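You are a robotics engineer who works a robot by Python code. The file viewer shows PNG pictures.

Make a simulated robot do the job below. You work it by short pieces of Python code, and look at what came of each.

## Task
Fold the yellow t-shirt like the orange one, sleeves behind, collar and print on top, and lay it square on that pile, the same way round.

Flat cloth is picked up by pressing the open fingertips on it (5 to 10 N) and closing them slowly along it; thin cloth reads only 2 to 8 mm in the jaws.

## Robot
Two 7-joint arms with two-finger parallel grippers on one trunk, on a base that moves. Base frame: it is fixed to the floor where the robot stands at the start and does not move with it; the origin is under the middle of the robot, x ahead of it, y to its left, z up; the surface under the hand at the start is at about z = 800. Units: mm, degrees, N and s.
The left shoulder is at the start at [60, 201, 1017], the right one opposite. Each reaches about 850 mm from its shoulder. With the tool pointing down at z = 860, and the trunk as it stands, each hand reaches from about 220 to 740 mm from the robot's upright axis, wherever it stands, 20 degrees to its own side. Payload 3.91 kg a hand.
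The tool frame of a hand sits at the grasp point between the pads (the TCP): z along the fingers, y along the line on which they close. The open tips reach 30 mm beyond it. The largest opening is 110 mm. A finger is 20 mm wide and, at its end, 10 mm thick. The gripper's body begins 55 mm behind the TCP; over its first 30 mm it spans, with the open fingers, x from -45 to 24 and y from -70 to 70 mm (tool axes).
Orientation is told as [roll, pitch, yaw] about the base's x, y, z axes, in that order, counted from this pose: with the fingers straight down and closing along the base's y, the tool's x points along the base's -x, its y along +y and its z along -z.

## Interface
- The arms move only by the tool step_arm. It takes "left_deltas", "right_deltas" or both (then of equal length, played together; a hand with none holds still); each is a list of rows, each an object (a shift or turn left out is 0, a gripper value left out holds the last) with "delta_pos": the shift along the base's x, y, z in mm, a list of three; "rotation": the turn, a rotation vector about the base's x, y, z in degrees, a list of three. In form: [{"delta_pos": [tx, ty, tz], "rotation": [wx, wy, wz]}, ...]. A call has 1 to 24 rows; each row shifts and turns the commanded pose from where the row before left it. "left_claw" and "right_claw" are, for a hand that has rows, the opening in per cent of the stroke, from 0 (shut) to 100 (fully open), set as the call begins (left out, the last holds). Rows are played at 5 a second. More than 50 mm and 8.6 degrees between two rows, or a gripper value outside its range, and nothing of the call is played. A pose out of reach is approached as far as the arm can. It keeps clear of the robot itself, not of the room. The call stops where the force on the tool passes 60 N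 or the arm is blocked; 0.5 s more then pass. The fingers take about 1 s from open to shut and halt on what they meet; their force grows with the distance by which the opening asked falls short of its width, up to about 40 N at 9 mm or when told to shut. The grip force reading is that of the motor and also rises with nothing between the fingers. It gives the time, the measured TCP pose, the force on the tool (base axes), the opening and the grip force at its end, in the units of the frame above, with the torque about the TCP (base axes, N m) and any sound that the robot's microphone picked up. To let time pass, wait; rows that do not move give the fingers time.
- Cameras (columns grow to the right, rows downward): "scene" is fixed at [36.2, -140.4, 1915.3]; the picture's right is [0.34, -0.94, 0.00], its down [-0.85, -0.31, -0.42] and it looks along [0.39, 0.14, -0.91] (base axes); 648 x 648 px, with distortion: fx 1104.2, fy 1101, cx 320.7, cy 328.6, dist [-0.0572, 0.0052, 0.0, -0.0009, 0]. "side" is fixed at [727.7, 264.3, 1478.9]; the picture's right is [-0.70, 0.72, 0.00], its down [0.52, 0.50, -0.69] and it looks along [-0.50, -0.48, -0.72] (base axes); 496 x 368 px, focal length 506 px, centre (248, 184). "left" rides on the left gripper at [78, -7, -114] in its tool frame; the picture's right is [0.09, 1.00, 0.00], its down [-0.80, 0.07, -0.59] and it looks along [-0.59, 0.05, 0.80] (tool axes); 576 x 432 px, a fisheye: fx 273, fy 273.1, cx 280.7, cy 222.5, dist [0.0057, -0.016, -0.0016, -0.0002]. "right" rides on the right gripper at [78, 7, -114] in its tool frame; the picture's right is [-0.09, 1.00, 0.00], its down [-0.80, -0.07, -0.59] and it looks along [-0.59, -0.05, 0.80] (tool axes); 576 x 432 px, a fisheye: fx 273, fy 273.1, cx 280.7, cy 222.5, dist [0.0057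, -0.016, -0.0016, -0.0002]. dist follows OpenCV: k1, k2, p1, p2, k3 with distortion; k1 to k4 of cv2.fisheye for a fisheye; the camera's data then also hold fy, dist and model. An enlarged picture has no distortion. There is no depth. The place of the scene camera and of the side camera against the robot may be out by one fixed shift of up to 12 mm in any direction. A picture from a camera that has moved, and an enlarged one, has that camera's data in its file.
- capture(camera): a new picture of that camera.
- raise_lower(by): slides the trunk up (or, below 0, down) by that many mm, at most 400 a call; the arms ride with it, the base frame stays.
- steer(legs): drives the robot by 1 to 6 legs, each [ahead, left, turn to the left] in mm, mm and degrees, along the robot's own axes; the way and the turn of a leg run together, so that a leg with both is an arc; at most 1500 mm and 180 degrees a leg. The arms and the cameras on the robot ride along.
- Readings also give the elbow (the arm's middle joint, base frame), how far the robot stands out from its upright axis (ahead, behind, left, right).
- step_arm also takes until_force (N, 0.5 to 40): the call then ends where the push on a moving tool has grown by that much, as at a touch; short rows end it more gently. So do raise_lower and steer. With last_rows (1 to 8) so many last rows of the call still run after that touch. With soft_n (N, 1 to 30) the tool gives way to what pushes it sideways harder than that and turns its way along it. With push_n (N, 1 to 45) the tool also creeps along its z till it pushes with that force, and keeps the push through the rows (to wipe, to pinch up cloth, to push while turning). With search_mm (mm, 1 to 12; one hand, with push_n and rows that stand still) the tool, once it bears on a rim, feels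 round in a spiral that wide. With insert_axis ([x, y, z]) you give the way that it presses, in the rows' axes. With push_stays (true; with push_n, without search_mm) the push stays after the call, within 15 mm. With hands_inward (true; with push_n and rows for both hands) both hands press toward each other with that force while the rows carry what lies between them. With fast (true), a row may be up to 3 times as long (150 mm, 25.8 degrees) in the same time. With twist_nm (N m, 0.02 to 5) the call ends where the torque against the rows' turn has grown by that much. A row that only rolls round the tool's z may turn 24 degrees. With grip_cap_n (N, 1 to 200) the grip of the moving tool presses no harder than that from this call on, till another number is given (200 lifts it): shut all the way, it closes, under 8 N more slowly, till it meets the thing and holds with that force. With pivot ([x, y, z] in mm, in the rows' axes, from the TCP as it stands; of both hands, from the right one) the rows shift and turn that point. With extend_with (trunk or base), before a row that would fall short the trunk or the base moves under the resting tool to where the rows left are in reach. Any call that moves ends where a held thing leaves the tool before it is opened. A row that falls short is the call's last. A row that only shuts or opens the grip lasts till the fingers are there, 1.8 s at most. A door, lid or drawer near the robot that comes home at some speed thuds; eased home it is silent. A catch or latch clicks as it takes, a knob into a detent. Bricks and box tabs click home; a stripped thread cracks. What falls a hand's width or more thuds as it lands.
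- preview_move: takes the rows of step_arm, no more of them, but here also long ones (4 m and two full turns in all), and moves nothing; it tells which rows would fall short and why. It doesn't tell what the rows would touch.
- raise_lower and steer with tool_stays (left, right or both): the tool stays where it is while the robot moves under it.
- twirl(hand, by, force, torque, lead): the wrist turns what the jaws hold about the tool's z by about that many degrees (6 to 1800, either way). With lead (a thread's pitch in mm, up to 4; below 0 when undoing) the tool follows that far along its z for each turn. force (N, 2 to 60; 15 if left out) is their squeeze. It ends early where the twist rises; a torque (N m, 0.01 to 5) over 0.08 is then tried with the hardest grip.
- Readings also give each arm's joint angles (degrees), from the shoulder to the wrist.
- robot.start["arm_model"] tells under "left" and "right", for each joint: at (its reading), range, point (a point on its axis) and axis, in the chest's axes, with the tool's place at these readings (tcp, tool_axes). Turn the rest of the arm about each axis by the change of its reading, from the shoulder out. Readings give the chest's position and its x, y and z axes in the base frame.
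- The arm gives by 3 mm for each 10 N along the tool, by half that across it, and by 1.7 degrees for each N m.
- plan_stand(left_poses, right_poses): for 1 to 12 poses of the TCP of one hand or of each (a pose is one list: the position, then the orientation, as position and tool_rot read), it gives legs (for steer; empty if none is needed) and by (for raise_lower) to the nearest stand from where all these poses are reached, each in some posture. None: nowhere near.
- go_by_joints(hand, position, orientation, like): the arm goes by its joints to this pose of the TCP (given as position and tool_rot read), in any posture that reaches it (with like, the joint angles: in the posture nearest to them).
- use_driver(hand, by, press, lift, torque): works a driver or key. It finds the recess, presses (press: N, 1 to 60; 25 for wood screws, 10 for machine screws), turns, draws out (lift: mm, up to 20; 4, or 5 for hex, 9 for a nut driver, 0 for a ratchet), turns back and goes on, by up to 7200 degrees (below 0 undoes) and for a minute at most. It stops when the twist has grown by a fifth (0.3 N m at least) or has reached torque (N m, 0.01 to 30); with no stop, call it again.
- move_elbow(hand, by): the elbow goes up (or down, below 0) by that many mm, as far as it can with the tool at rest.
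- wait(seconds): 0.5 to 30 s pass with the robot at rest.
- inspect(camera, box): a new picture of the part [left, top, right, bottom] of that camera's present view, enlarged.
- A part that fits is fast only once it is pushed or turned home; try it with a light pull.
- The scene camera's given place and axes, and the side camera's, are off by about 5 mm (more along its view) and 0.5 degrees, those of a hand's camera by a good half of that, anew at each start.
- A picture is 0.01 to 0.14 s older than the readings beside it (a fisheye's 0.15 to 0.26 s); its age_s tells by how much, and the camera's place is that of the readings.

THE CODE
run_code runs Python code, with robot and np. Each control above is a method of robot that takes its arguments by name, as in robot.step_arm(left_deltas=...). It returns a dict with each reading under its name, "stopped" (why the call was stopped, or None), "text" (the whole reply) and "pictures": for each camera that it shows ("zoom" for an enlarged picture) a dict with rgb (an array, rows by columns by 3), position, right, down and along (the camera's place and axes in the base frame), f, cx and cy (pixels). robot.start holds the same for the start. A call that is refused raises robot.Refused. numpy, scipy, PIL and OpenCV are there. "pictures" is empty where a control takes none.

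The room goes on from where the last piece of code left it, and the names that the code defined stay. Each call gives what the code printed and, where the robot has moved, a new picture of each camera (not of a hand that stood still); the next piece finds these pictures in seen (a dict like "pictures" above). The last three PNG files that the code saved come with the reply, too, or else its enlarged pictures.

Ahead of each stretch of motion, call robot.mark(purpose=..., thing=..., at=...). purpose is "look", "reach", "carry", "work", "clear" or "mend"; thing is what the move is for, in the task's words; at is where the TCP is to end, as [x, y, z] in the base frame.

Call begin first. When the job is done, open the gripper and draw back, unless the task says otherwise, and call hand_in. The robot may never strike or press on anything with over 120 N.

Request:
begin()

```text
The code runs in /workdir/runs/start0.
time: 0.0
left_position: [424.0, 137.0, 1083.9]
left_tool_rot: [0.0, 0.1, 0.1]
left_force: [0.0, 0.0, 0.0]
left_ft_torque: [0.0, 0.0, 0.0]
left_opening: 109.9
left_grasp_force: 0.0
left_joint angles: [-21.8, 16.4, 1.4, 90.5, -18.9, 81.9, 27.5]
left_elbow: [149.0, 279.0, 1334.0]
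right_position: [382.7, -228.2, 1117.4]
right_tool_rot: [-0.1, 0.2, -0.2]
right_force: [0.0, 0.0, 0.0]
right_ft_torque: [0.0, 0.0, 0.0]
right_opening: 109.9
right_grasp_force: 0.0
right_joint angles: [0.5, 3.9, 15.5, 93.8, -20.4, 88.1, 16.9]
right_elbow: [83.0, -317.0, 1334.0]
trunk travel left (down, up): [-461.0, 129.0]
robot x, y, heading: [1.3, -0.3, 0.0]
stands out: [480.0, 290.0, 350.0, 390.0]
chest position: [1.4, -0.2, 1017.0]
chest axes: [[1.0, 0.0, -0.0014], [0.0, 1.0, 0.0002], [0.0014, -0.0002, 1.0]]
at 0 s; pictures: scene, right, left, side
```

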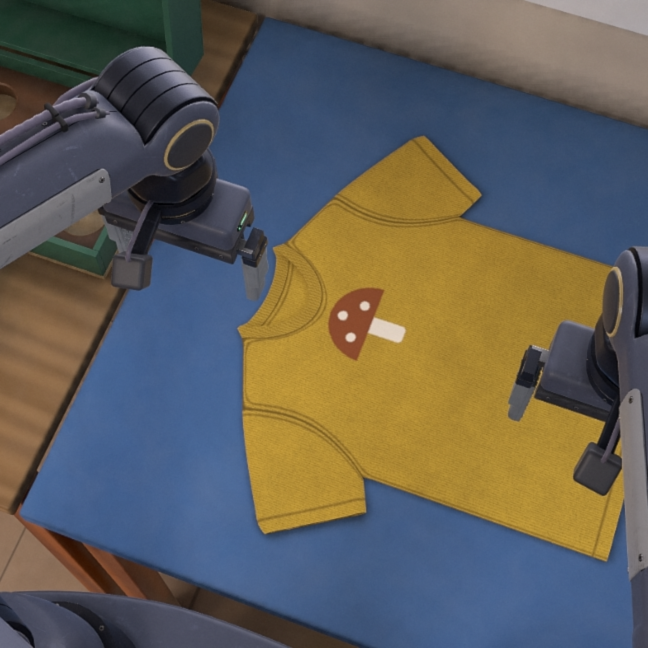

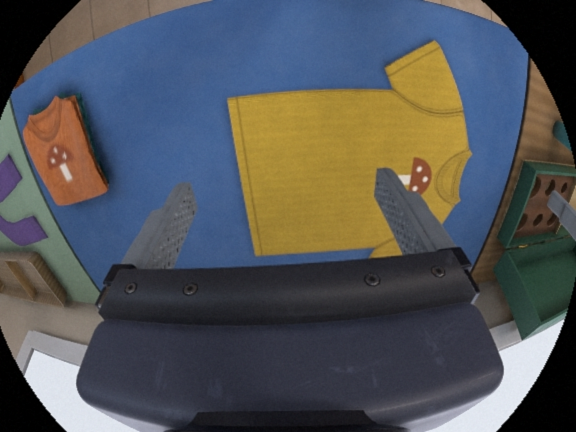

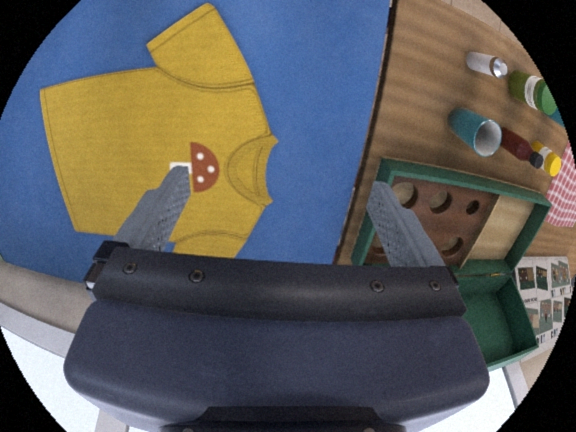

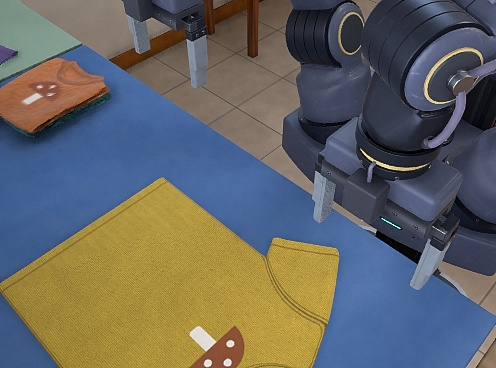

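```python
import cv2, json
from PIL import Image
S=robot.start
print({k:(v if k not in('pictures','text') else '...') for k,v in S.items()})
for k,p in S['pictures'].items():
    print(k,{a:(b if a!='rgb' else b.shape) for a,b in p.items()})
r=robot.inspect(camera='side',box=[0,30,140,150])
Image.fromarray(r['pictures']['zoom']['rgb']).save('z1.png')
print({a:(b if a!='rgb' else b.shape) for a,b in r['pictures']['zoom'].items()})
r2=robot.inspect(camera='right',box=[0,80,140,220])
Image.fromarray(r2['pictures']['zoom']['rgb']).save('z2.png')
print({a:(b if a!='rgb' else b.shape) for a,b in r2['pictures']['zoom'].items()})
```

```text
{'stopped': None, 'text': '...', 'time': 0.0, 'left_position': [424.0, 137.0, 1083.9], 'left_tool_rot': [0.0, 0.1, 0.1], 'left_force': [0.0, 0.0, 0.0], 'left_ft_torque': [0.0, 0.0, 0.0], 'left_opening': 109.9, 'left_grasp_force': 0.0, 'left_joint angles': [-21.8, 16.4, 1.4, 90.5, -18.9, 81.9, 27.5], 'left_elbow': [149.0, 279.0, 1334.0], 'right_position': [382.7, -228.2, 1117.4], 'right_tool_rot': [-0.1, 0.2, -0.2], 'right_force': [0.0, 0.0, 0.0], 'right_ft_torque': [0.0, 0.0, 0.0], 'right_opening': 109.9, 'right_grasp_force': 0.0, 'right_joint angles': [0.5, 3.9, 15.5, 93.8, -20.4, 88.1, 16.9], 'right_elbow': [83.0, -317.0, 1334.0], 'trunk travel left (down, up)': [-461.0, 129.0], 'robot x, y, heading': [1.3, -0.3, 0.0], 'stands out': [480.0, 290.0, 350.0, 390.0], 'chest position': [1.4, -0.2, 1017.0], 'chest axes': [[1.0, 0.0, -0.0014], [0.0, 1.0, 0.0002], [0.0014, -0.0002, 1.0]], 'pictures': '...', 'arm_model': {'left': {'at': [-21.82, 16.39, 1.45, 90.46, -18.93, 81.88, 27.5], 'range': [[-129.0, 129.0], [-84.0, 118.0], [-147.0, 147.0], [2.0, 152.0], [-164.0, 164.0], [-115.0, 115.0], [-172.0, 172.0]], 'point': [[58.8, 146.4, -150.9], [58.6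, 201.6, 0.3], [85.0, 225.0, 95.3], [146.7, 279.6, 317.1], [234.4, 234.1, 303.1], [420.9, 137.5, 273.2], [420.9, 137.4, 203.2]], 'axis': [[-0.0013, 0.3431, 0.9393], [0.3722, 0.872, -0.318], [-0.2606, -0.2307, -0.9375], [0.3946, 0.8608, -0.3215], [-0.879, 0.4555, 0.1408], [0.4601, 0.8879, -0.0002], [-0.0003, 0.0004, 1.0]], 'slides': [False, False, False, False, False, False, False], 'tcp': [421.0, 137.4, 68.2], 'tool_axes': [[-1.0, -0.0018, -0.0003], [-0.0018, 1.0, -0.0004], [0.0003, -0.0004, -1.0]]}, 'right': {'at': [0.52, 3.87, 15.5, 93.78, -20.43, 88.14, 16.9], 'range': [[-129.0, 129.0], [-84.0, 118.0], [-147.0, 147.0], [2.0, 152.0], [-164.0, 164.0], [-115.0, 115.0], [-172.0, 172.0]], 'point': [[58.8, -146.0, -150.8], [58.6, -201.2, 0.4], [65.3, -235.9, 95.4], [80.9, -316.9, 317.1], [176.5, -288.3, 313.8], [379.6, -227.3, 306.8], [379.6, -227.4, 236.8]], 'axis': [[0.0013, 0.3427, -0.9395], [0.0086, 0.9394, 0.3427], [0.0661, -0.3425, 0.9372], [-0.2584, 0.9013, 0.3476], [0.9573, 0.2872, -0.033], [-0.2874, 0.9578, -0.0014], [-0.0001, -0.0015, -1.0]], 'slides': [False, False, False, False, False, False, False], 'tcp': [379.6, -227.6, 101.8], 'tool_axes': [[-1.0, 0.0034, 0.0001], [0.0034, 1.0, -0.0015], [-0.0001, -0.0015, -1.0]]}}}
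scene {'position': array([  36.2, -140.4, 1915.3]), 'right': array([ 0.3409, -0.9401,  0.    ]), 'down': array([-0.8538, -0.3097, -0.4185]), 'along': array([ 0.3934,  0.1427, -0.9082]), 'f': 1104.2, 'cx': 320.7, 'cy': 328.6, 'fy': 1101.0, 'dist': array([-0.0572,  0.0052,  0.    , -0.0009,  0.    ]), 'model': 'radial', 'age_s': 0.094, 'rgb': (648, 648, 3)}
right {'position': array([ 304.4, -220.3, 1231.5]), 'right': array([ 0.0919,  0.9958, -0.0024]), 'down': array([ 0.8024, -0.0727,  0.5924]), 'along': array([ 0.5898, -0.0563, -0.8057]), 'f': 273.0, 'cx': 280.7, 'cy': 222.5, 'fy': 273.1, 'dist': array([ 0.0057, -0.016 , -0.0016, -0.0002]), 'model': 'fisheye', 'age_s': 0.238, 'rgb': (432, 576, 3)}
left {'position': array([ 345.6,  130.6, 1196.4]), 'right': array([-8.920e-02,  9.961e-01, -8.000e-04]), 'down': array([0.8025, 0.0724, 0.5923]), 'along': array([ 0.59  ,  0.0522, -0.8057]), 'f': 273.0, 'cx': 280.7, 'cy': 222.5, 'fy': 273.1, 'dist': array([ 0.0057, -0.016 , -0.0016, -0.0002]), 'model': 'fisheye', 'age_s': 0.178, 'rgb': (432, 576, 3)}
side {'position': array([ 727.7,  264.3, 1478.9]), 'right': array([-0.6988,  0.7153,  0.    ]), 'down': array([ 0.5152,  0.5033, -0.6937]), 'along': array([-0.4962, -0.4848, -0.7202]), 'f': 505.5, 'cx': 248.0, 'cy': 184.0, 'age_s': 0.095, 'rgb': (368, 496, 3)}
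{'position': array([ 727.7,  264.3, 1478.9]), 'right': array([-0.6988,  0.7153,  0.    ]), 'down': array([ 0.5152,  0.5033, -0.6937]), 'along': array([-0.4962, -0.4848, -0.7202]), 'f': 1550.3, 'cx': 760.5, 'cy': 472.3, 'age_s': 0.095, 'rgb': (368, 496, 3)}
{'position': array([ 304.4, -220.3, 1231.5]), 'right': array([ 0.0919,  0.9958, -0.0024]), 'down': array([ 0.8024, -0.0727,  0.5924]), 'along': array([ 0.5898, -0.0563, -0.8057]), 'f': 269.8, 'cx': 578.5, 'cy': 578.5, 'age_s': 0.238, 'rgb': (576, 576, 3)}
at 0 s; pictures: z1.png, z2.png
```

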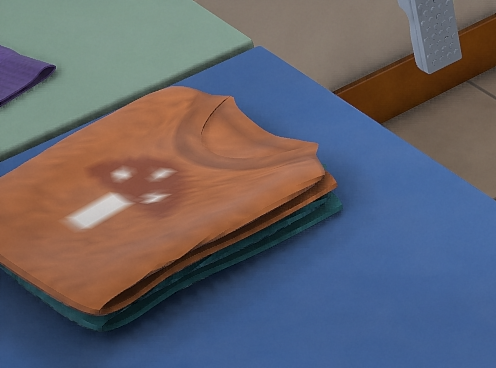

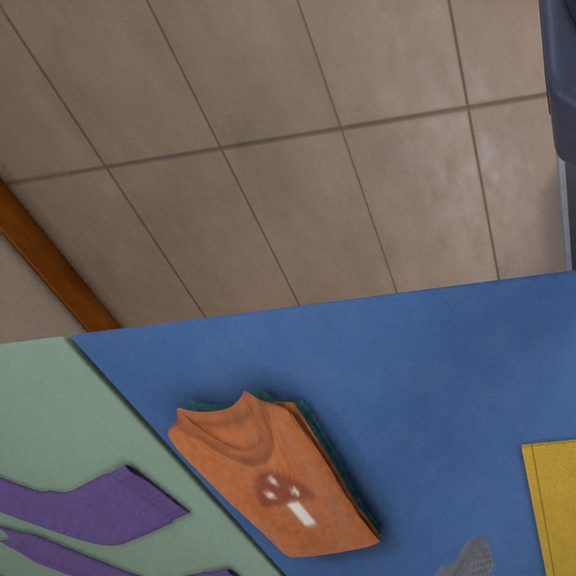

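```python
def proj(p,X):
    X=np.asarray(X,float); d=X-np.array(p['position'])
    x=d@np.array(p['right']); y=d@np.array(p['down']); z=d@np.array(p['along'])
    m=p.get('model'); fx=p['f']; fy=p.get('fy',fx)
    if m=='fisheye':
        r=np.hypot(x,y); th=np.arctan2(r,z); k=p['dist']
        thd=th*(1+k[0]*th**2+k[1]*th**4+k[2]*th**6+k[3]*th**8)
        s=thd/np.maximum(r,1e-9); u=x*s; v=y*s
        u=np.where(th>1.4,1e3,u)
    else:
        a=x/z;b=y/z
        if m=='radial':
            k1,k2,p1,p2,k3=p['dist']; r2=a*a+b*b; R=1+k1*r2+k2*r2**2+k3*r2**3
            u=a*R+2*p1*a*b+p2*(r2+2*a*a); v=b*R+p1*(r2+2*b*b)+2*p2*a*b
        else: u,v=a,b
        u=np.where(z<=0,1e3,u)
    return np.stack([fx*u+p['cx'],fy*v+p['cy']],-1)
def ray(p,uv):
    fx=p['f']; fy=p.get('fy',fx); m=p.get('model')
    K=np.array([[fx,0,p['cx']],[0,fy,p['cy']],[0,0,1.]])
    pt=np.array(uv,float).reshape(1,1,2)
    if m=='fisheye':
        u=(uv[0]-p['cx'])/fx; v=(uv[1]-p['cy'])/fy; thd=np.hypot(u,v); th=thd;k=p['dist']
        for _ in range(30): th=thd/(1+k[0]*th**2+k[1]*th**4+k[2]*th**6+k[3]*th**8)
        d=np.array([np.sin(th)*u/max(thd,1e-9),np.sin(th)*v/max(thd,1e-9),np.cos(th)])
    else:
        a=cv2.undistortPoints(pt,K,np.array(p['dist']) if m=='radial' else None).ravel(); d=np.array([a[0],a[1],1])
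    d=d[0]*np.array(p['right'])+d[1]*np.array(p['down'])+d[2]*np.array(p['along'])
    return d/np.linalg.norm(d)
def bp(p,uv,z=800):
    d=ray(p,uv); o=np.array(p['position']); return o+d*(z-o[2])/d[2]
def tri(obs):
    A=np.zeros((3,3));b=np.zeros(3)
    for p,uv in obs:
        d=ray(p,uv);M=np.eye(3)-np.outer(d,d);A+=M;b+=M@np.array(p['position'])
    X=np.linalg.solve(A,b); return X,[np.linalg.norm(np.cross(X-np.array(p['position']),ray(p,uv))) for p,uv in obs]
def ortho(p,xr=(150,850),yr=(-750,400),z=800,s=1.0,grid=True,step=50):
    # image: up=+x, right=-y
    xs=np.arange(xr[1],xr[0],-1/s); ys=np.arange(yr[1],yr[0],-1/s)
    Y,X=np.meshgrid(ys,xs); P=np.stack([X,Y,np.full_like(X,z)],-1)
    uv=proj(p,P).astype(np.float32)
    im=cv2.remap(np.ascontiguousarray(p['rgb']),uv[...,0],uv[...,1],cv2.INTER_CUBIC)
    if grid:
        o=im.copy()
        for x in range(int(np.ceil(xr[0]/step))*step,int(xr[1])+1,step):
            r=int(round((xr[1]-x)*s)); cv2.line(o,(0,r),(im.shape[1],r),(255,255,255),1)
        for y in range(int(np.ceil(yr[0]/step))*step,int(yr[1])+1,step):
            c=int(round((yr[1]-y)*s)); cv2.line(o,(c,0),(c,im.shape[0]),(255,255,255),1)
        im=cv2.addWeighted(o,0.25,im,0.75,0)
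        for x in range(int(np.ceil(xr[0]/step))*step,int(xr[1])+1,step):
            r=int(round((xr[1]-x)*s)); cv2.putText(im,str(x),(2,r-2),0,0.38,(255,255,255),1)
        for y in range(int(np.ceil(yr[0]/step))*step,int(yr[1])+1,step):
            c=int(round((yr[1]-y)*s)); cv2.putText(im,str(y),(c+2,im.shape[0]-4),0,0.38,(255,255,255),1)
    return im
def save(im,n): Image.fromarray(im).save(n)
P0=S['pictures']
save(ortho(P0['scene']),'o1.png'); save(ortho(P0['right']),'o2.png'); save(ortho(P0['side']),'o3.png')
```

```text
at 0 s; pictures: o1.png, o2.png, o3.png
```

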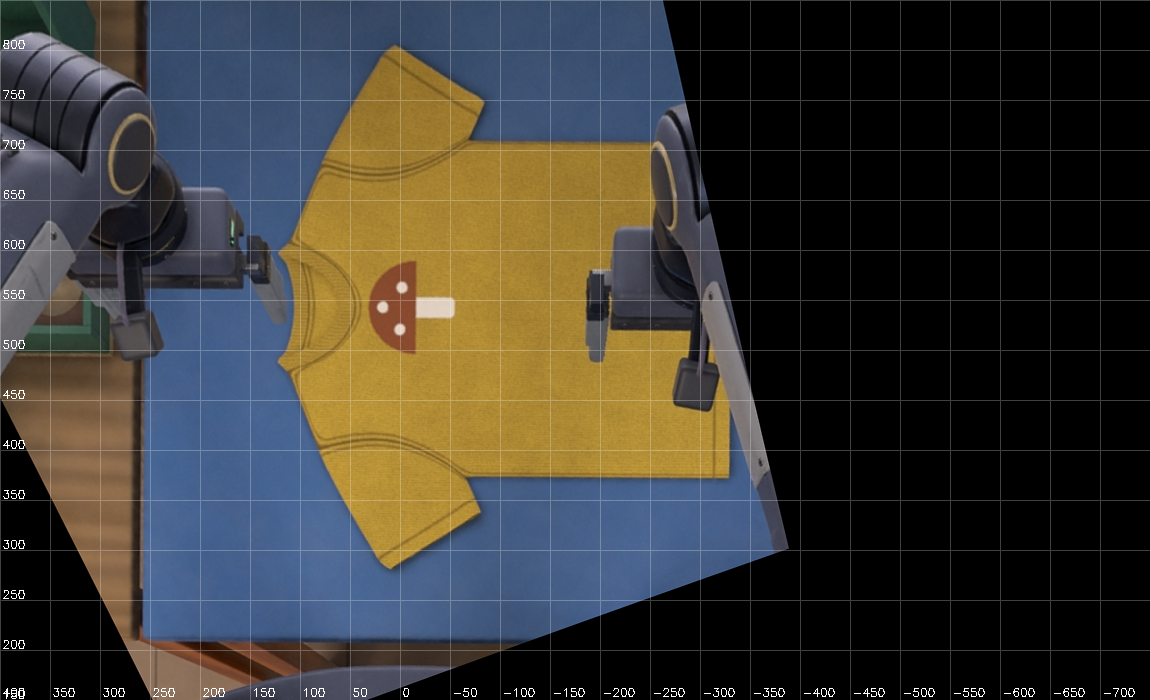

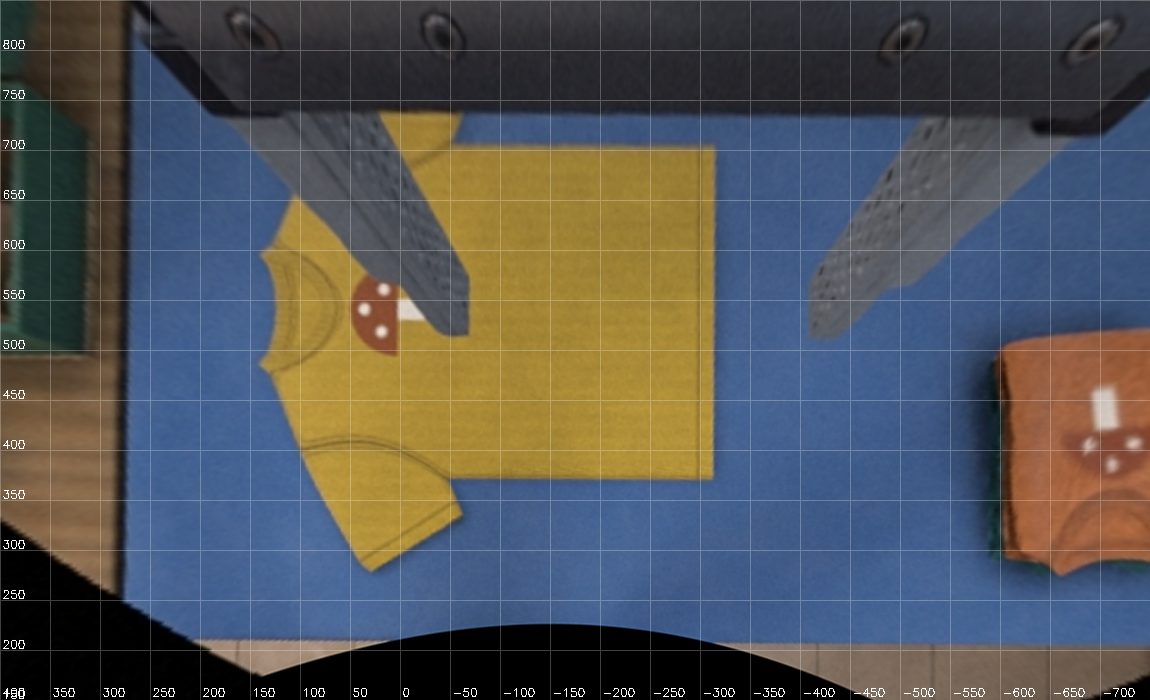

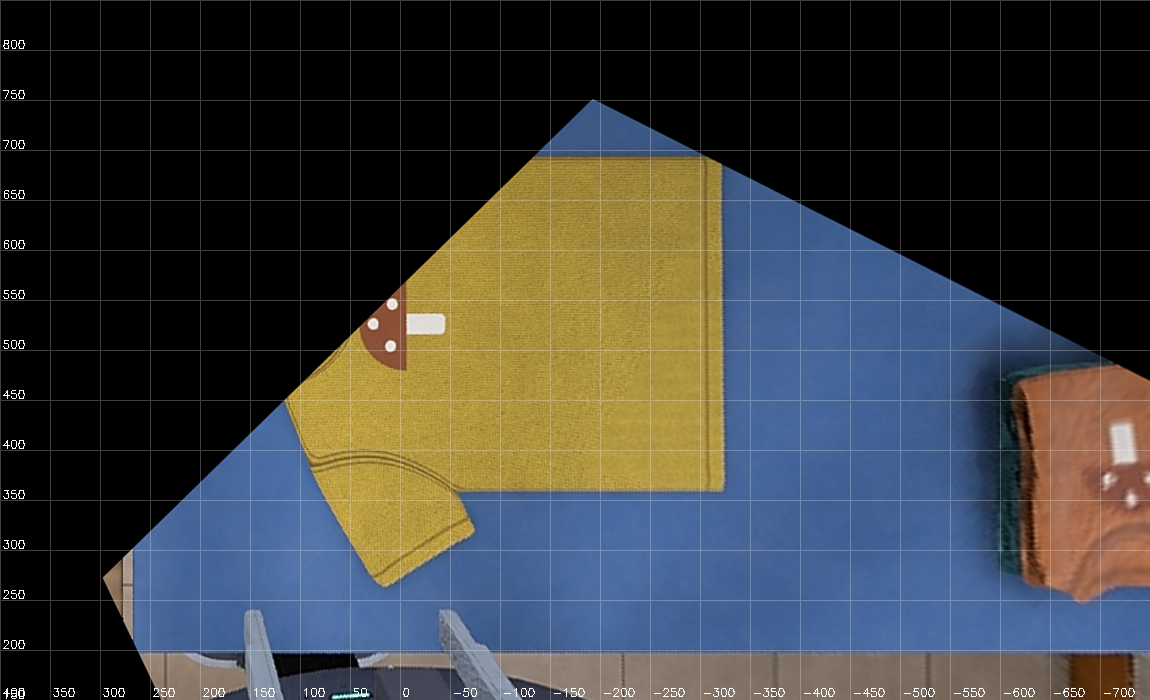

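```python
save(ortho(P0['left']),'o1.png'); save(ortho(P0['right'],xr=(200,600),yr=(-900,-500),z=835,s=2.5),'o2.png'); save(ortho(P0['side'],xr=(200,600),yr=(-900,-500),z=835,s=2.5),'o3.png')
```

```text
at 0 s; pictures: o1.png, o2.png, o3.png
```

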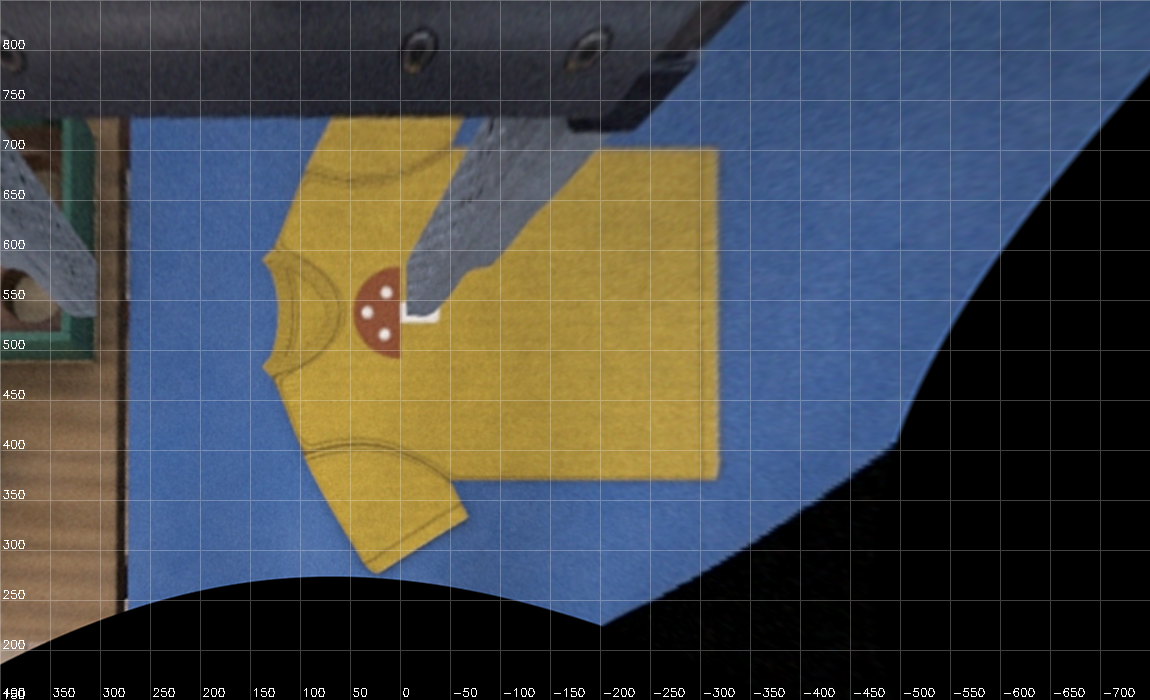

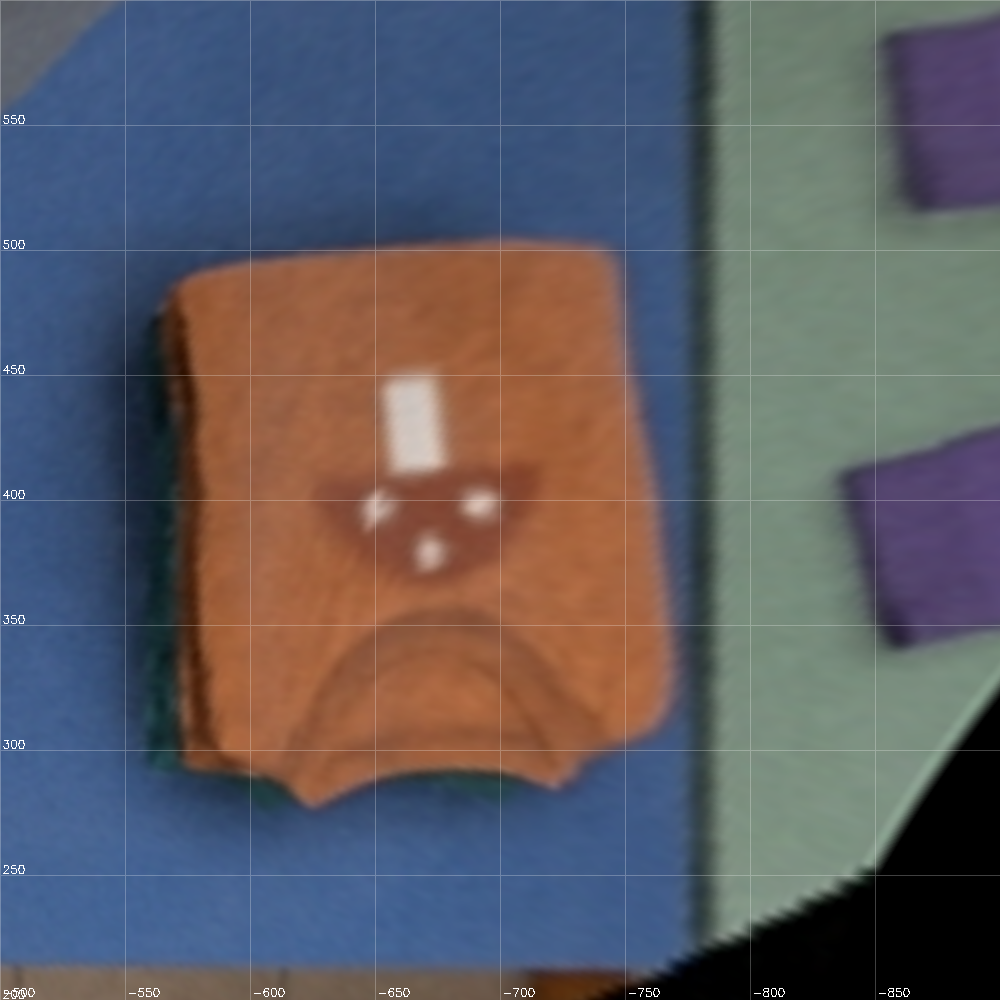

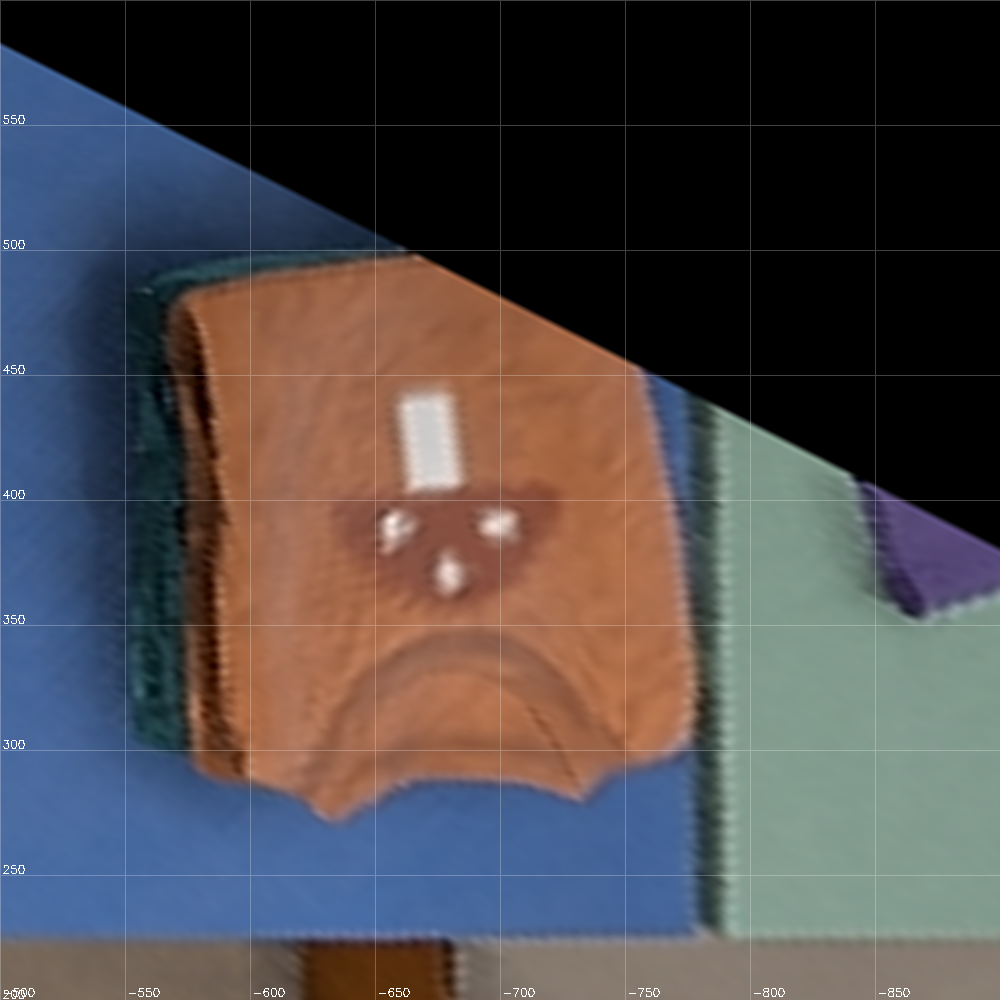

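```python
z=robot.inspect(camera='side',box=[0,50,120,140])['pictures']['zoom']
Zs=z
save(cv2.resize(z['rgb'],None,fx=2,fy=2,interpolation=cv2.INTER_CUBIC),'z1.png')
z=robot.inspect(camera='right',box=[20,90,120,210])['pictures']['zoom']
Zr=z
print({a:(b if a!='rgb' else b.shape) for a,b in z.items()})
save(cv2.resize(P0['right']['rgb'][80:220,10:130],None,fx=7,fy=7,interpolation=cv2.INTER_CUBIC),'z2.png')
save(cv2.resize(z['rgb'],None,fx=2,fy=2,interpolation=cv2.INTER_CUBIC),'z3.png')
```

```text
{'position': array([ 304.4, -220.3, 1231.5]), 'right': array([ 0.0919,  0.9958, -0.0024]), 'down': array([ 0.8024, -0.0727,  0.5924]), 'along': array([ 0.5898, -0.0563, -0.8057]), 'f': 549.1, 'cx': 942.6, 'cy': 541.6, 'age_s': 0.238, 'rgb': (576, 576, 3)}
at 0 s; pictures: z1.png, z2.png, z3.png
```

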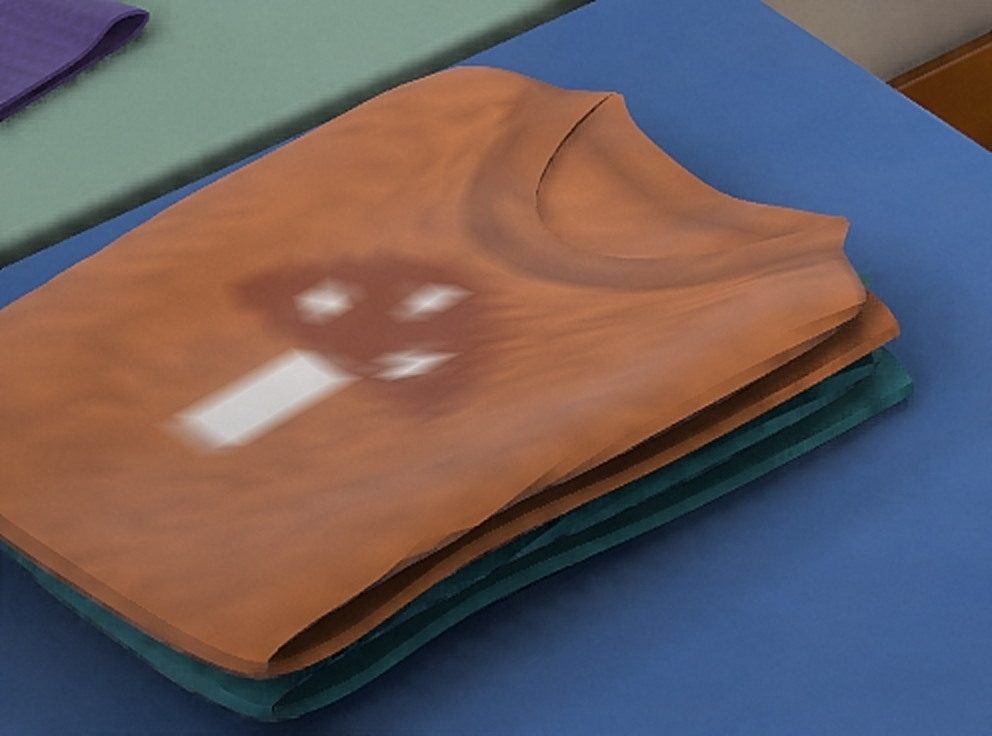

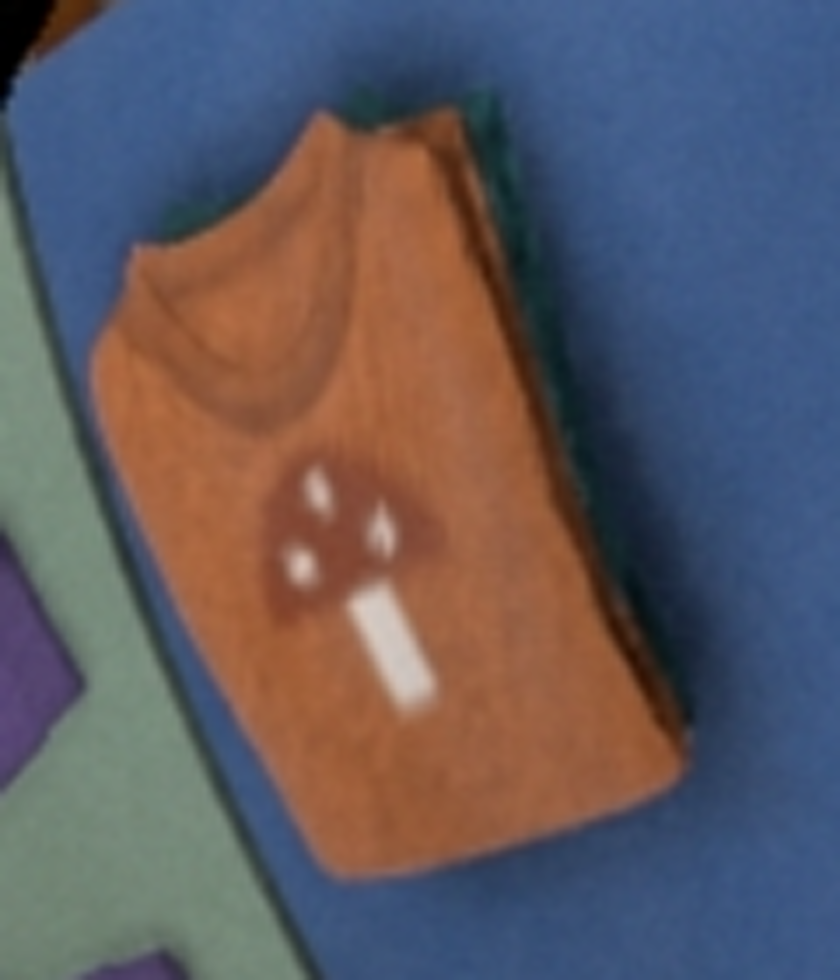

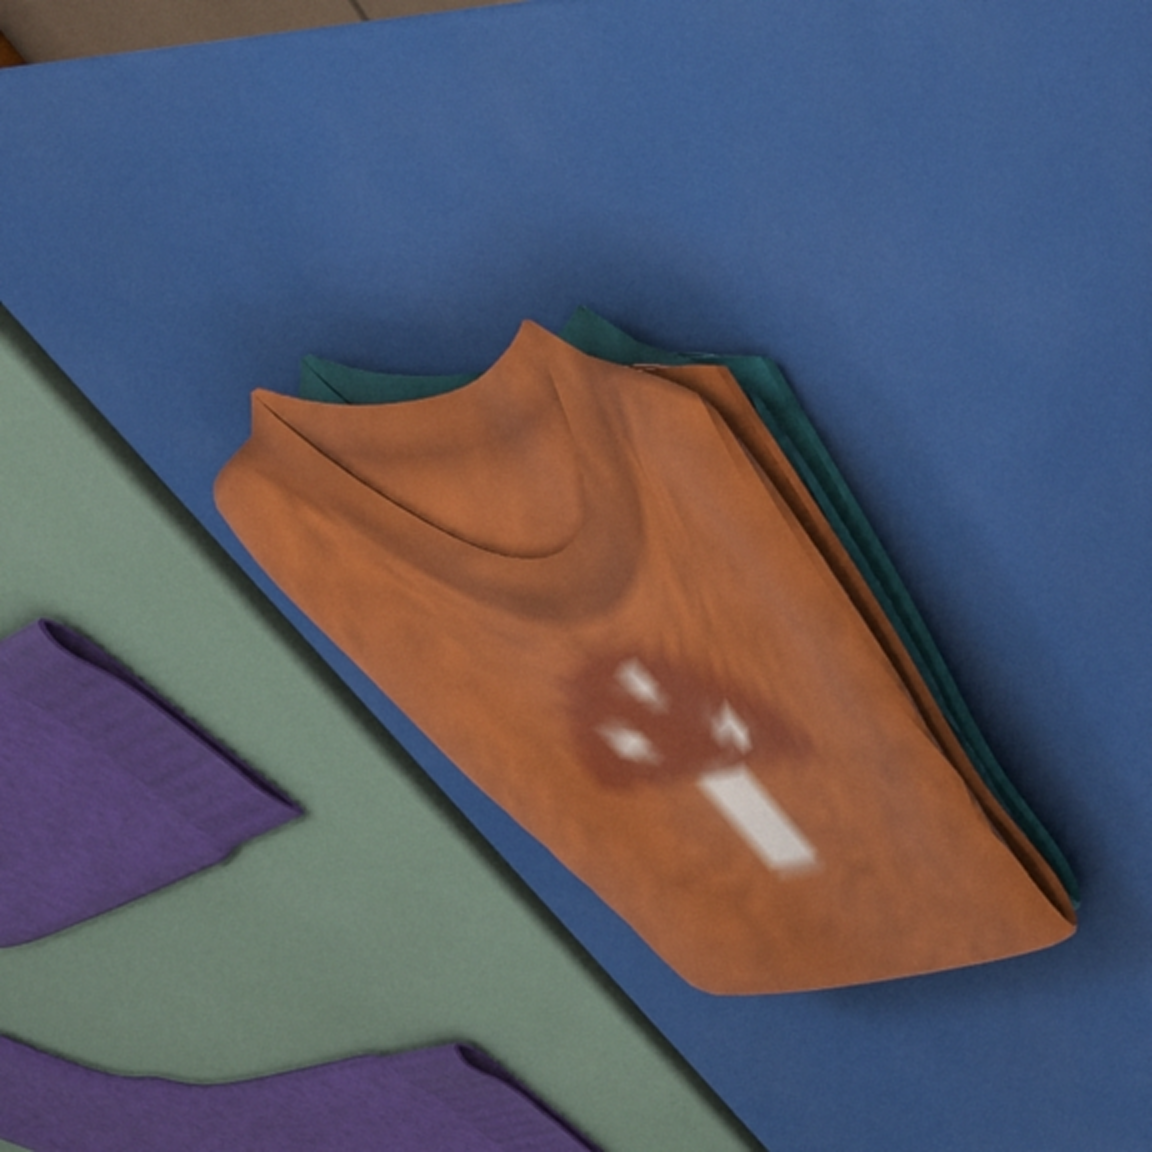

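```python
from scipy.optimize import least_squares
from scipy.spatial.transform import Rotation as Rot
def dots(p,z=802):
    im=ortho(p,xr=(470,610),yr=(-60,70),z=z,s=4,grid=False).astype(float)
    b=im[...,2]-0.0; m=((im.min(-1)>150)).astype(np.uint8)
    n,l,st,c=cv2.connectedComponentsWithStats(m)
    return [(round(610-c[i,1]/4,1),round(70-c[i,0]/4,1),st[i,4]//16) for i in range(1,n) if st[i,4]>300]
for k in P0: print(k,dots(P0[k]))
def outline(p,z=802,xr=(200,850),yr=(-400,200)):
    im=ortho(p,xr=xr,yr=yr,z=z,s=2,grid=False).astype(float)
    m=((im[...,0]-im[...,2])>25)&(im[...,1]>im[...,2]+20)
    return m
for k in P0:
    m=outline(P0[k]); out=[]
    for y in (-100,-200,-290):
        c=np.where(m[:,int((200-y)*2)])[0]
        out.append((y,850-c.max()/2,850-c.min()/2) if len(c) else None)
    for x in (390,450,628,680):
        c=np.where(m[int((850-x)*2)])[0]
        out.append(('x',x,200-c.max()/2,200-c.min()/2) if len(c) else None)
    print(k,out)
for z in (825,835,845):
    print(z,[np.round(bp(Zr,np.array(uv)/2,z)[:2]) for uv in [(527,320),(258,389),(700,393),(727,367),(214,490),(715,993),(1075,932),(797,865),(638,680)]])
```

```text
scene [(np.float64(562.0), np.float64(-1.8), np.int32(80)), (np.float64(542.0), np.float64(-34.8), np.int32(725)), (np.float64(542.4), np.float64(17.5), np.int32(84)), (np.float64(520.1), np.float64(0.4), np.int32(81))]
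right [(np.float64(560.0), np.float64(15.5), np.int32(67)), (np.float64(538.6), np.float64(-9.3), np.int32(365)), (np.float64(540.2), np.float64(34.9), np.int32(76)), (np.float64(517.9), np.float64(17.9), np.int32(67))]
left [(np.float64(556.8), np.float64(14.7), np.int32(82)), (np.float64(533.2), np.float64(-16.5), np.int32(358)), (np.float64(537.2), np.float64(33.8), np.int32(82)), (np.float64(515.3), np.float64(16.4), np.int32(80))]
side [(np.float64(546.9), np.float64(9.0), np.int32(93)), (np.float64(527.1), np.float64(-24.3), np.int32(765)), (np.float64(527.1), np.float64(27.9), np.int32(95)), (np.float64(505.0), np.float64(10.6), np.int32(92))]
scene [(-100, np.float64(373.5), np.float64(707.0)), (-200, np.float64(372.5), np.float64(706.5)), (-290, np.float64(372.0), np.float64(518.5)), ('x', 390, np.float64(-328.5), np.float64(77.0)), ('x', 450, np.float64(-328.0), np.float64(100.0)), ('x', 628, np.float64(-275.5), np.float64(101.0)), ('x', 680, np.float64(-270.5), np.float64(80.0))]
right [(-100, np.float64(372.0), np.float64(702.5)), (-200, np.float64(371.5), np.float64(701.5)), (-290, np.float64(371.0), np.float64(701.0)), ('x', 390, np.float64(-312.0), np.float64(94.5)), ('x', 450, np.float64(-312.5), np.float64(117.5)), ('x', 628, np.float64(-313.0), np.float64(115.0)), ('x', 680, np.float64(-313.0), np.float64(-9.0))]
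left [(-100, np.float64(371.0), np.float64(595.5)), (-200, np.float64(371.0), np.float64(699.0)), (-290, np.float64(371.0), np.float64(699.0)), ('x', 390, np.float64(-315.5), np.float64(94.5)), ('x', 450, np.float64(-314.0), np.float64(118.0)), ('x', 628, np.float64(-313.5), np.float64(115.0)), ('x', 680, np.float64(-313.5), np.float64(93.5))]
side [(-100, np.float64(361.0), np.float64(663.0)), (-200, np.float64(361.0), np.float64(693.5)), (-290, np.float64(361.0), np.float64(693.5)), ('x', 390, np.float64(-321.5), np.float64(92.0)), ('x', 450, np.float64(-320.5), np.float64(116.5)), ('x', 628, np.float64(-318.5), np.float64(-64.0)), ('x', 680, np.float64(-319.0), np.float64(-117.5))]
825 [array([ 277., -634.]), array([ 286., -734.]), array([ 300., -596.]), array([ 294., -582.]), array([ 310., -775.]), array([ 508., -751.]), array([ 493., -579.]), array([ 454., -674.]), array([ 380., -683.])]
835 [array([ 278., -624.]), array([ 286., -721.]), array([ 300., -586.]), array([ 294., -573.]), array([ 310., -762.]), array([ 503., -738.]), array([ 489., -570.]), array([ 450., -663.]), array([ 379., -671.])]
845 [array([ 278., -614.]), array([ 287., -708.]), array([ 300., -577.]), array([ 295., -564.]), array([ 310., -748.]), array([ 498., -725.]), array([ 484., -561.]), array([ 447., -652.]), array([ 377., -660.])]
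at 0 s; pictures: none, as the robot has not moved
```

```python
OFF={'scene':np.array([-3.5,16.5,0]),'side':np.array([11.5,7,0]),'left':np.zeros(3),'right':np.zeros(3)}
def cor(p,k):
    q=dict(p); q['position']=np.array(p['position'])+OFF[k]; return q
Zs2=cor(Zs,'side')
for n,a,b in [('tipL',(527,320),(848,218)),('tipR',(258,389),(620,94)),('hemL',(727,367),(900,336)),('shL',(700,393),(864,300)),('dot',(638,680),(433,298)),('stem',(797,865),(193,435)),('green',(772,358),(912,388)),('foldL',(1072,930),(268,662))]:
    X,e=tri([(Zr,np.array(a)/2),(Zs2,np.array(b)/2)]); print(n,X.round(1),np.round(e,1))
R0=np.array([[-1,0,0],[0,1,0],[0,0,-1.]])
def rpy2R(r): return Rot.from_euler('xyz',r,degrees=True).as_matrix()@R0
def R2rpy(R): return Rot.from_matrix(R@R0.T).as_euler('xyz',degrees=True)
def ori(yaw,tiltvec=(0,0,0)): return Rot.from_rotvec(np.radians(tiltvec)).as_matrix()@rpy2R([0,0,yaw])
def pose(tip,R): return np.array(tip,float)-30*R[:,2]
def PL(tip,R): return [float(v) for v in list(pose(tip,R))+list(R2rpy(R))]
L=[PL((630,90,800),ori(-90)),PL((680,90,1170),ori(-90,(0,-35,0))),PL((340,90,815),ori(-90,(0,-35,0)))]
Rr=[PL((630,-298,800),ori(90)),PL((680,-298,1170),ori(90,(0,-35,0))),PL((340,-298,815),ori(90,(0,-35,0)))]
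print(L,Rr)
print(robot.plan_stand(left_poses=L,right_poses=Rr))
```

```text
tipL [ 277.5 -632.6  827.5] [0.6 0.6]
tipR [ 286.1 -733.9  825.5] [0.6 0.6]
hemL [ 294.  -587.4  819.6] [0.3 0.3]
shL [ 300.2 -589.7  832.7] [1. 1.]
dot [ 379.3 -675.5  831.6] [0.2 0.2]
stem [ 452.9 -670.3  828.8] [0.2 0.2]
green [ 292.9 -588.5  800.8] [1.1 1.1]
foldL [ 487.4 -570.1  833.8] [1.4 1.4]
[[630.0, 90.0, 830.0, 0.0, 0.0, -89.99999999999999], [662.7927069094686, 90.0, 1194.5745613286697, 35.0, 0.0, -89.99999999999999], [322.7927069094686, 90.0, 839.5745613286698, 35.0, 0.0, -89.99999999999999]] [[630.0, -298.0, 830.0, 0.0, 0.0, 89.99999999999999], [662.7927069094686, -298.0, 1194.5745613286697, -35.0, 0.0, 89.99999999999999], [322.7927069094686, -298.0, 839.5745613286698, -35.0, 0.0, 89.99999999999999]]
{'stopped': None, 'text': 'legs: []\nby: 100.0', 'legs': [], 'by': 100.0, 'pictures': {}}
at 0 s; pictures: scene, side
```

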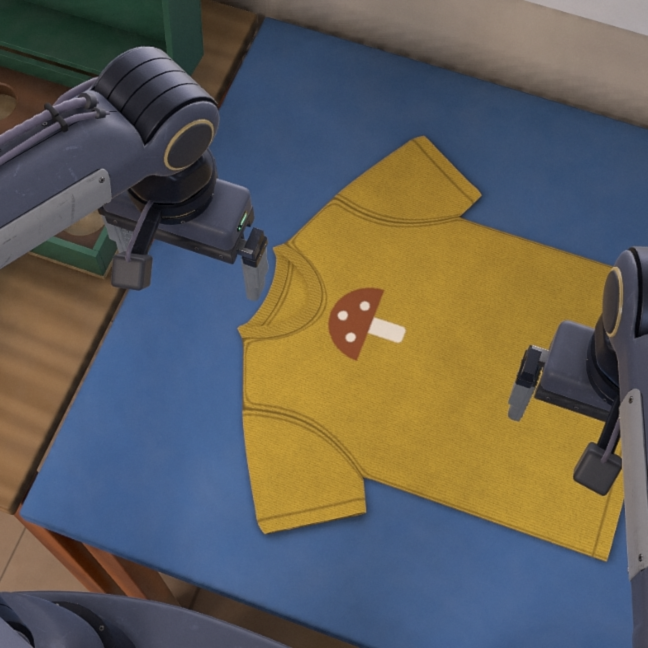

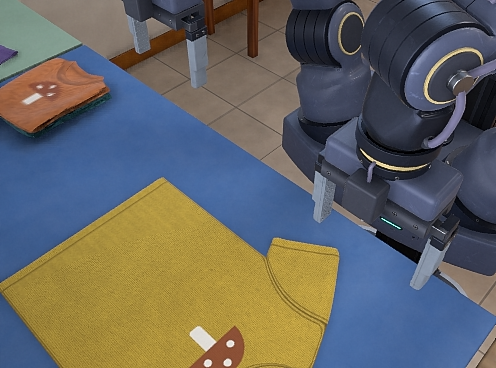

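```python
from scipy.spatial.transform import Slerp
from scipy.interpolate import PchipInterpolator
ST=dict(S)
def upd(r):
    for k,v in r.items():
        if k not in('pictures','text'): ST[k]=v
    return r
def curR(h): return rpy2R(ST[h+'_tool_rot'])
def curtip(h): return np.array(ST[h+'_position'])+30*curR(h)[:,2]
def rows_from(poses):
    out=[]
    for (p0,Ra),(p1,Rb) in zip(poses[:-1],poses[1:]):
        out.append({'delta_pos':[float(v) for v in pose(p1,Rb)-pose(p0,Ra)],'rotation':[float(v) for v in Rot.from_matrix(Rb@Ra.T).as_rotvec(degrees=True)]})
    return out
def prev(L=None,R=None):
    kw={}
    if L: kw['left_deltas']=rows_from([(curtip('left'),curR('left'))]+L)
    if R: kw['right_deltas']=rows_from([(curtip('right'),curR('right'))]+R)
    print(robot.preview_move(**kw)['text'])
def seq(y,yaw):
    return [((630,y,850),ori(yaw)),((630,y,800),ori(yaw)),((650,y,980),ori(yaw,(0,-20,0))),((740,y,1165),ori(yaw,(0,-50,0))),((560,y,1000),ori(yaw,(0,-40,0))),((375,y,812),ori(yaw,(0,-30,0))),((340,y,880),ori(yaw,(0,-20,0)))]
prev(seq(90,-90)+[((695,20,800),ori(0,(0,-10,0))),((540,20,950),ori(0,(0,-25,0))),((385,20,815),ori(0,(0,-40,0)))],seq(-298,90)+[((600,-298,800),ori(0)),((540,-298,860),ori(0,(0,-25,0))),((480,-298,815),ori(0,(0,-50,0)))])
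```

```text
every row is in reach
at 0 s; pictures: scene, side
```

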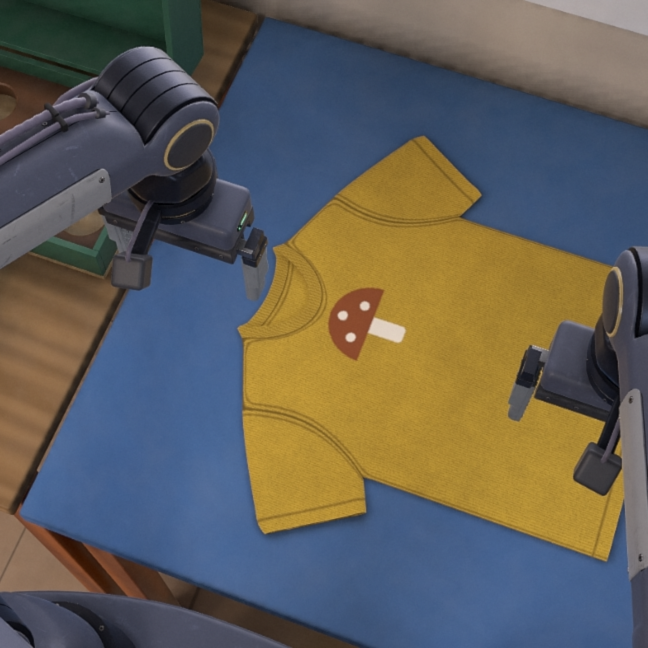

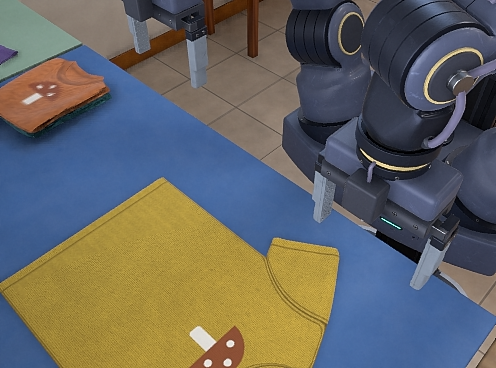

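```python
def traj(h,wps,n,ease=True,ts=None):
    pts=[(curtip(h),curR(h))]+[(np.array(p,float),R) for p,R in wps]
    P=np.array([p for p,_ in pts]); Rs=Rot.from_matrix(np.array([R for _,R in pts]))
    if ts is None:
        d=[max(np.linalg.norm(P[i+1]-P[i]),4*np.degrees((Rs[i+1]*Rs[i].inv()).magnitude()),1e-3) for i in range(len(P)-1)]
        t=np.r_[0,np.cumsum(d)]; t/=t[-1]
    else: t=np.r_[0,ts]
    u=np.linspace(0,1,n+1)
    if ease: u=0.55*u+0.45*(1-np.cos(np.pi*u))/2
    u=np.clip(u,0,1)
    pp=PchipInterpolator(t,P)(u); rr=Slerp(t,Rs)(u).as_matrix()
    return rows_from(list(zip(pp,rr)))
def show(r):
    print('stopped',r['stopped'],'t',r.get('time'))
    for h in('left','right'):
        if h+'_position' in r: print(h,'tip',curtip(h).round(1),'rot',r[h+'_tool_rot'],'F',r[h+'_force'],'open',r[h+'_opening'],'grip',r[h+'_grasp_force'])
def go(L=None,R=None,n=12,lc=None,rc=None,ease=True,ts=None,dry=False,**kw):
    a={}
    if L: a['left_deltas']=traj('left',L,n,ease,ts)
    if R: a['right_deltas']=traj('right',R,n,ease,ts)
    if dry:
        print('max step',[(round(max(np.linalg.norm(x['delta_pos']) for x in v),1),round(max(np.linalg.norm(x['rotation']) for x in v),1)) for v in a.values()])
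        print(robot.preview_move(**a)['text']); return
    if lc is not None: a['left_claw']=lc
    if rc is not None: a['right_claw']=rc
    r=upd(robot.step_arm(**a,**kw)); show(r); return r
robot.mark(purpose='reach',thing='yellow t-shirt, shoulder and hem on the far fold line',at=[629.5,88,860])
r=go([((615,90,890),ori(-80)),((629.5,88,830),ori(-90))],[((612,-295,895),ori(80)),((629.5,-298,830),ori(90))],n=17,lc=42,rc=42)
print(r['text'])
```

```text
stopped None t 4.7
left tip [628.6  88.3 830.3] rot [0.0, 0.0, -90.1] F [-0.3, 0.0, 0.2] open 45.9 grip 0.1
right tip [ 628.7 -297.   830.4] rot [0.2, -0.2, 89.9] F [-0.1, 0.2, -0.1] open 46.2 grip 0.1
time: 4.7
left_position: [628.6, 88.3, 860.3]
left_tool_rot: [0.0, 0.0, -90.1]
left_force: [-0.3, 0.0, 0.2]
left_ft_torque: [0.0, -0.04, 0.0]
left_opening: 45.9
left_grasp_force: 0.1
left_joint angles: [-6.6, 63.8, 13.1, 54.2, -33.3, 70.8, -63.7]
left_elbow: [361.0, 220.0, 1169.0]
right_position: [628.8, -297.1, 860.4]
right_tool_rot: [0.2, -0.2, 89.9]
right_force: [-0.1, 0.2, -0.1]
right_ft_torque: [-0.02, -0.02, -0.01]
right_opening: 46.2
right_grasp_force: 0.1
right_joint angles: [15.7, 56.8, 18.9, 55.0, -37.7, 71.9, -82.3]
right_elbow: [332.0, -337.0, 1165.0]
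left joints allow a turn about the tool's z of: [110.0, -260.0]
right joints allow a turn about the tool's z of: [280.0, -90.0]
trunk travel left (down, up): [-461.0, 129.0]
robot x, y, heading: [1.3, -0.3, 0.0]
stands out: [690.0, 290.0, 300.0, 410.0]
chest position: [3.0, -0.5, 1017.0]
chest axes: [[1.0, 0.0, -0.003], [0.0, 1.0, 0.0005], [0.003, -0.0005, 1.0]]
at 5 s; pictures: scene, right, left, side
```

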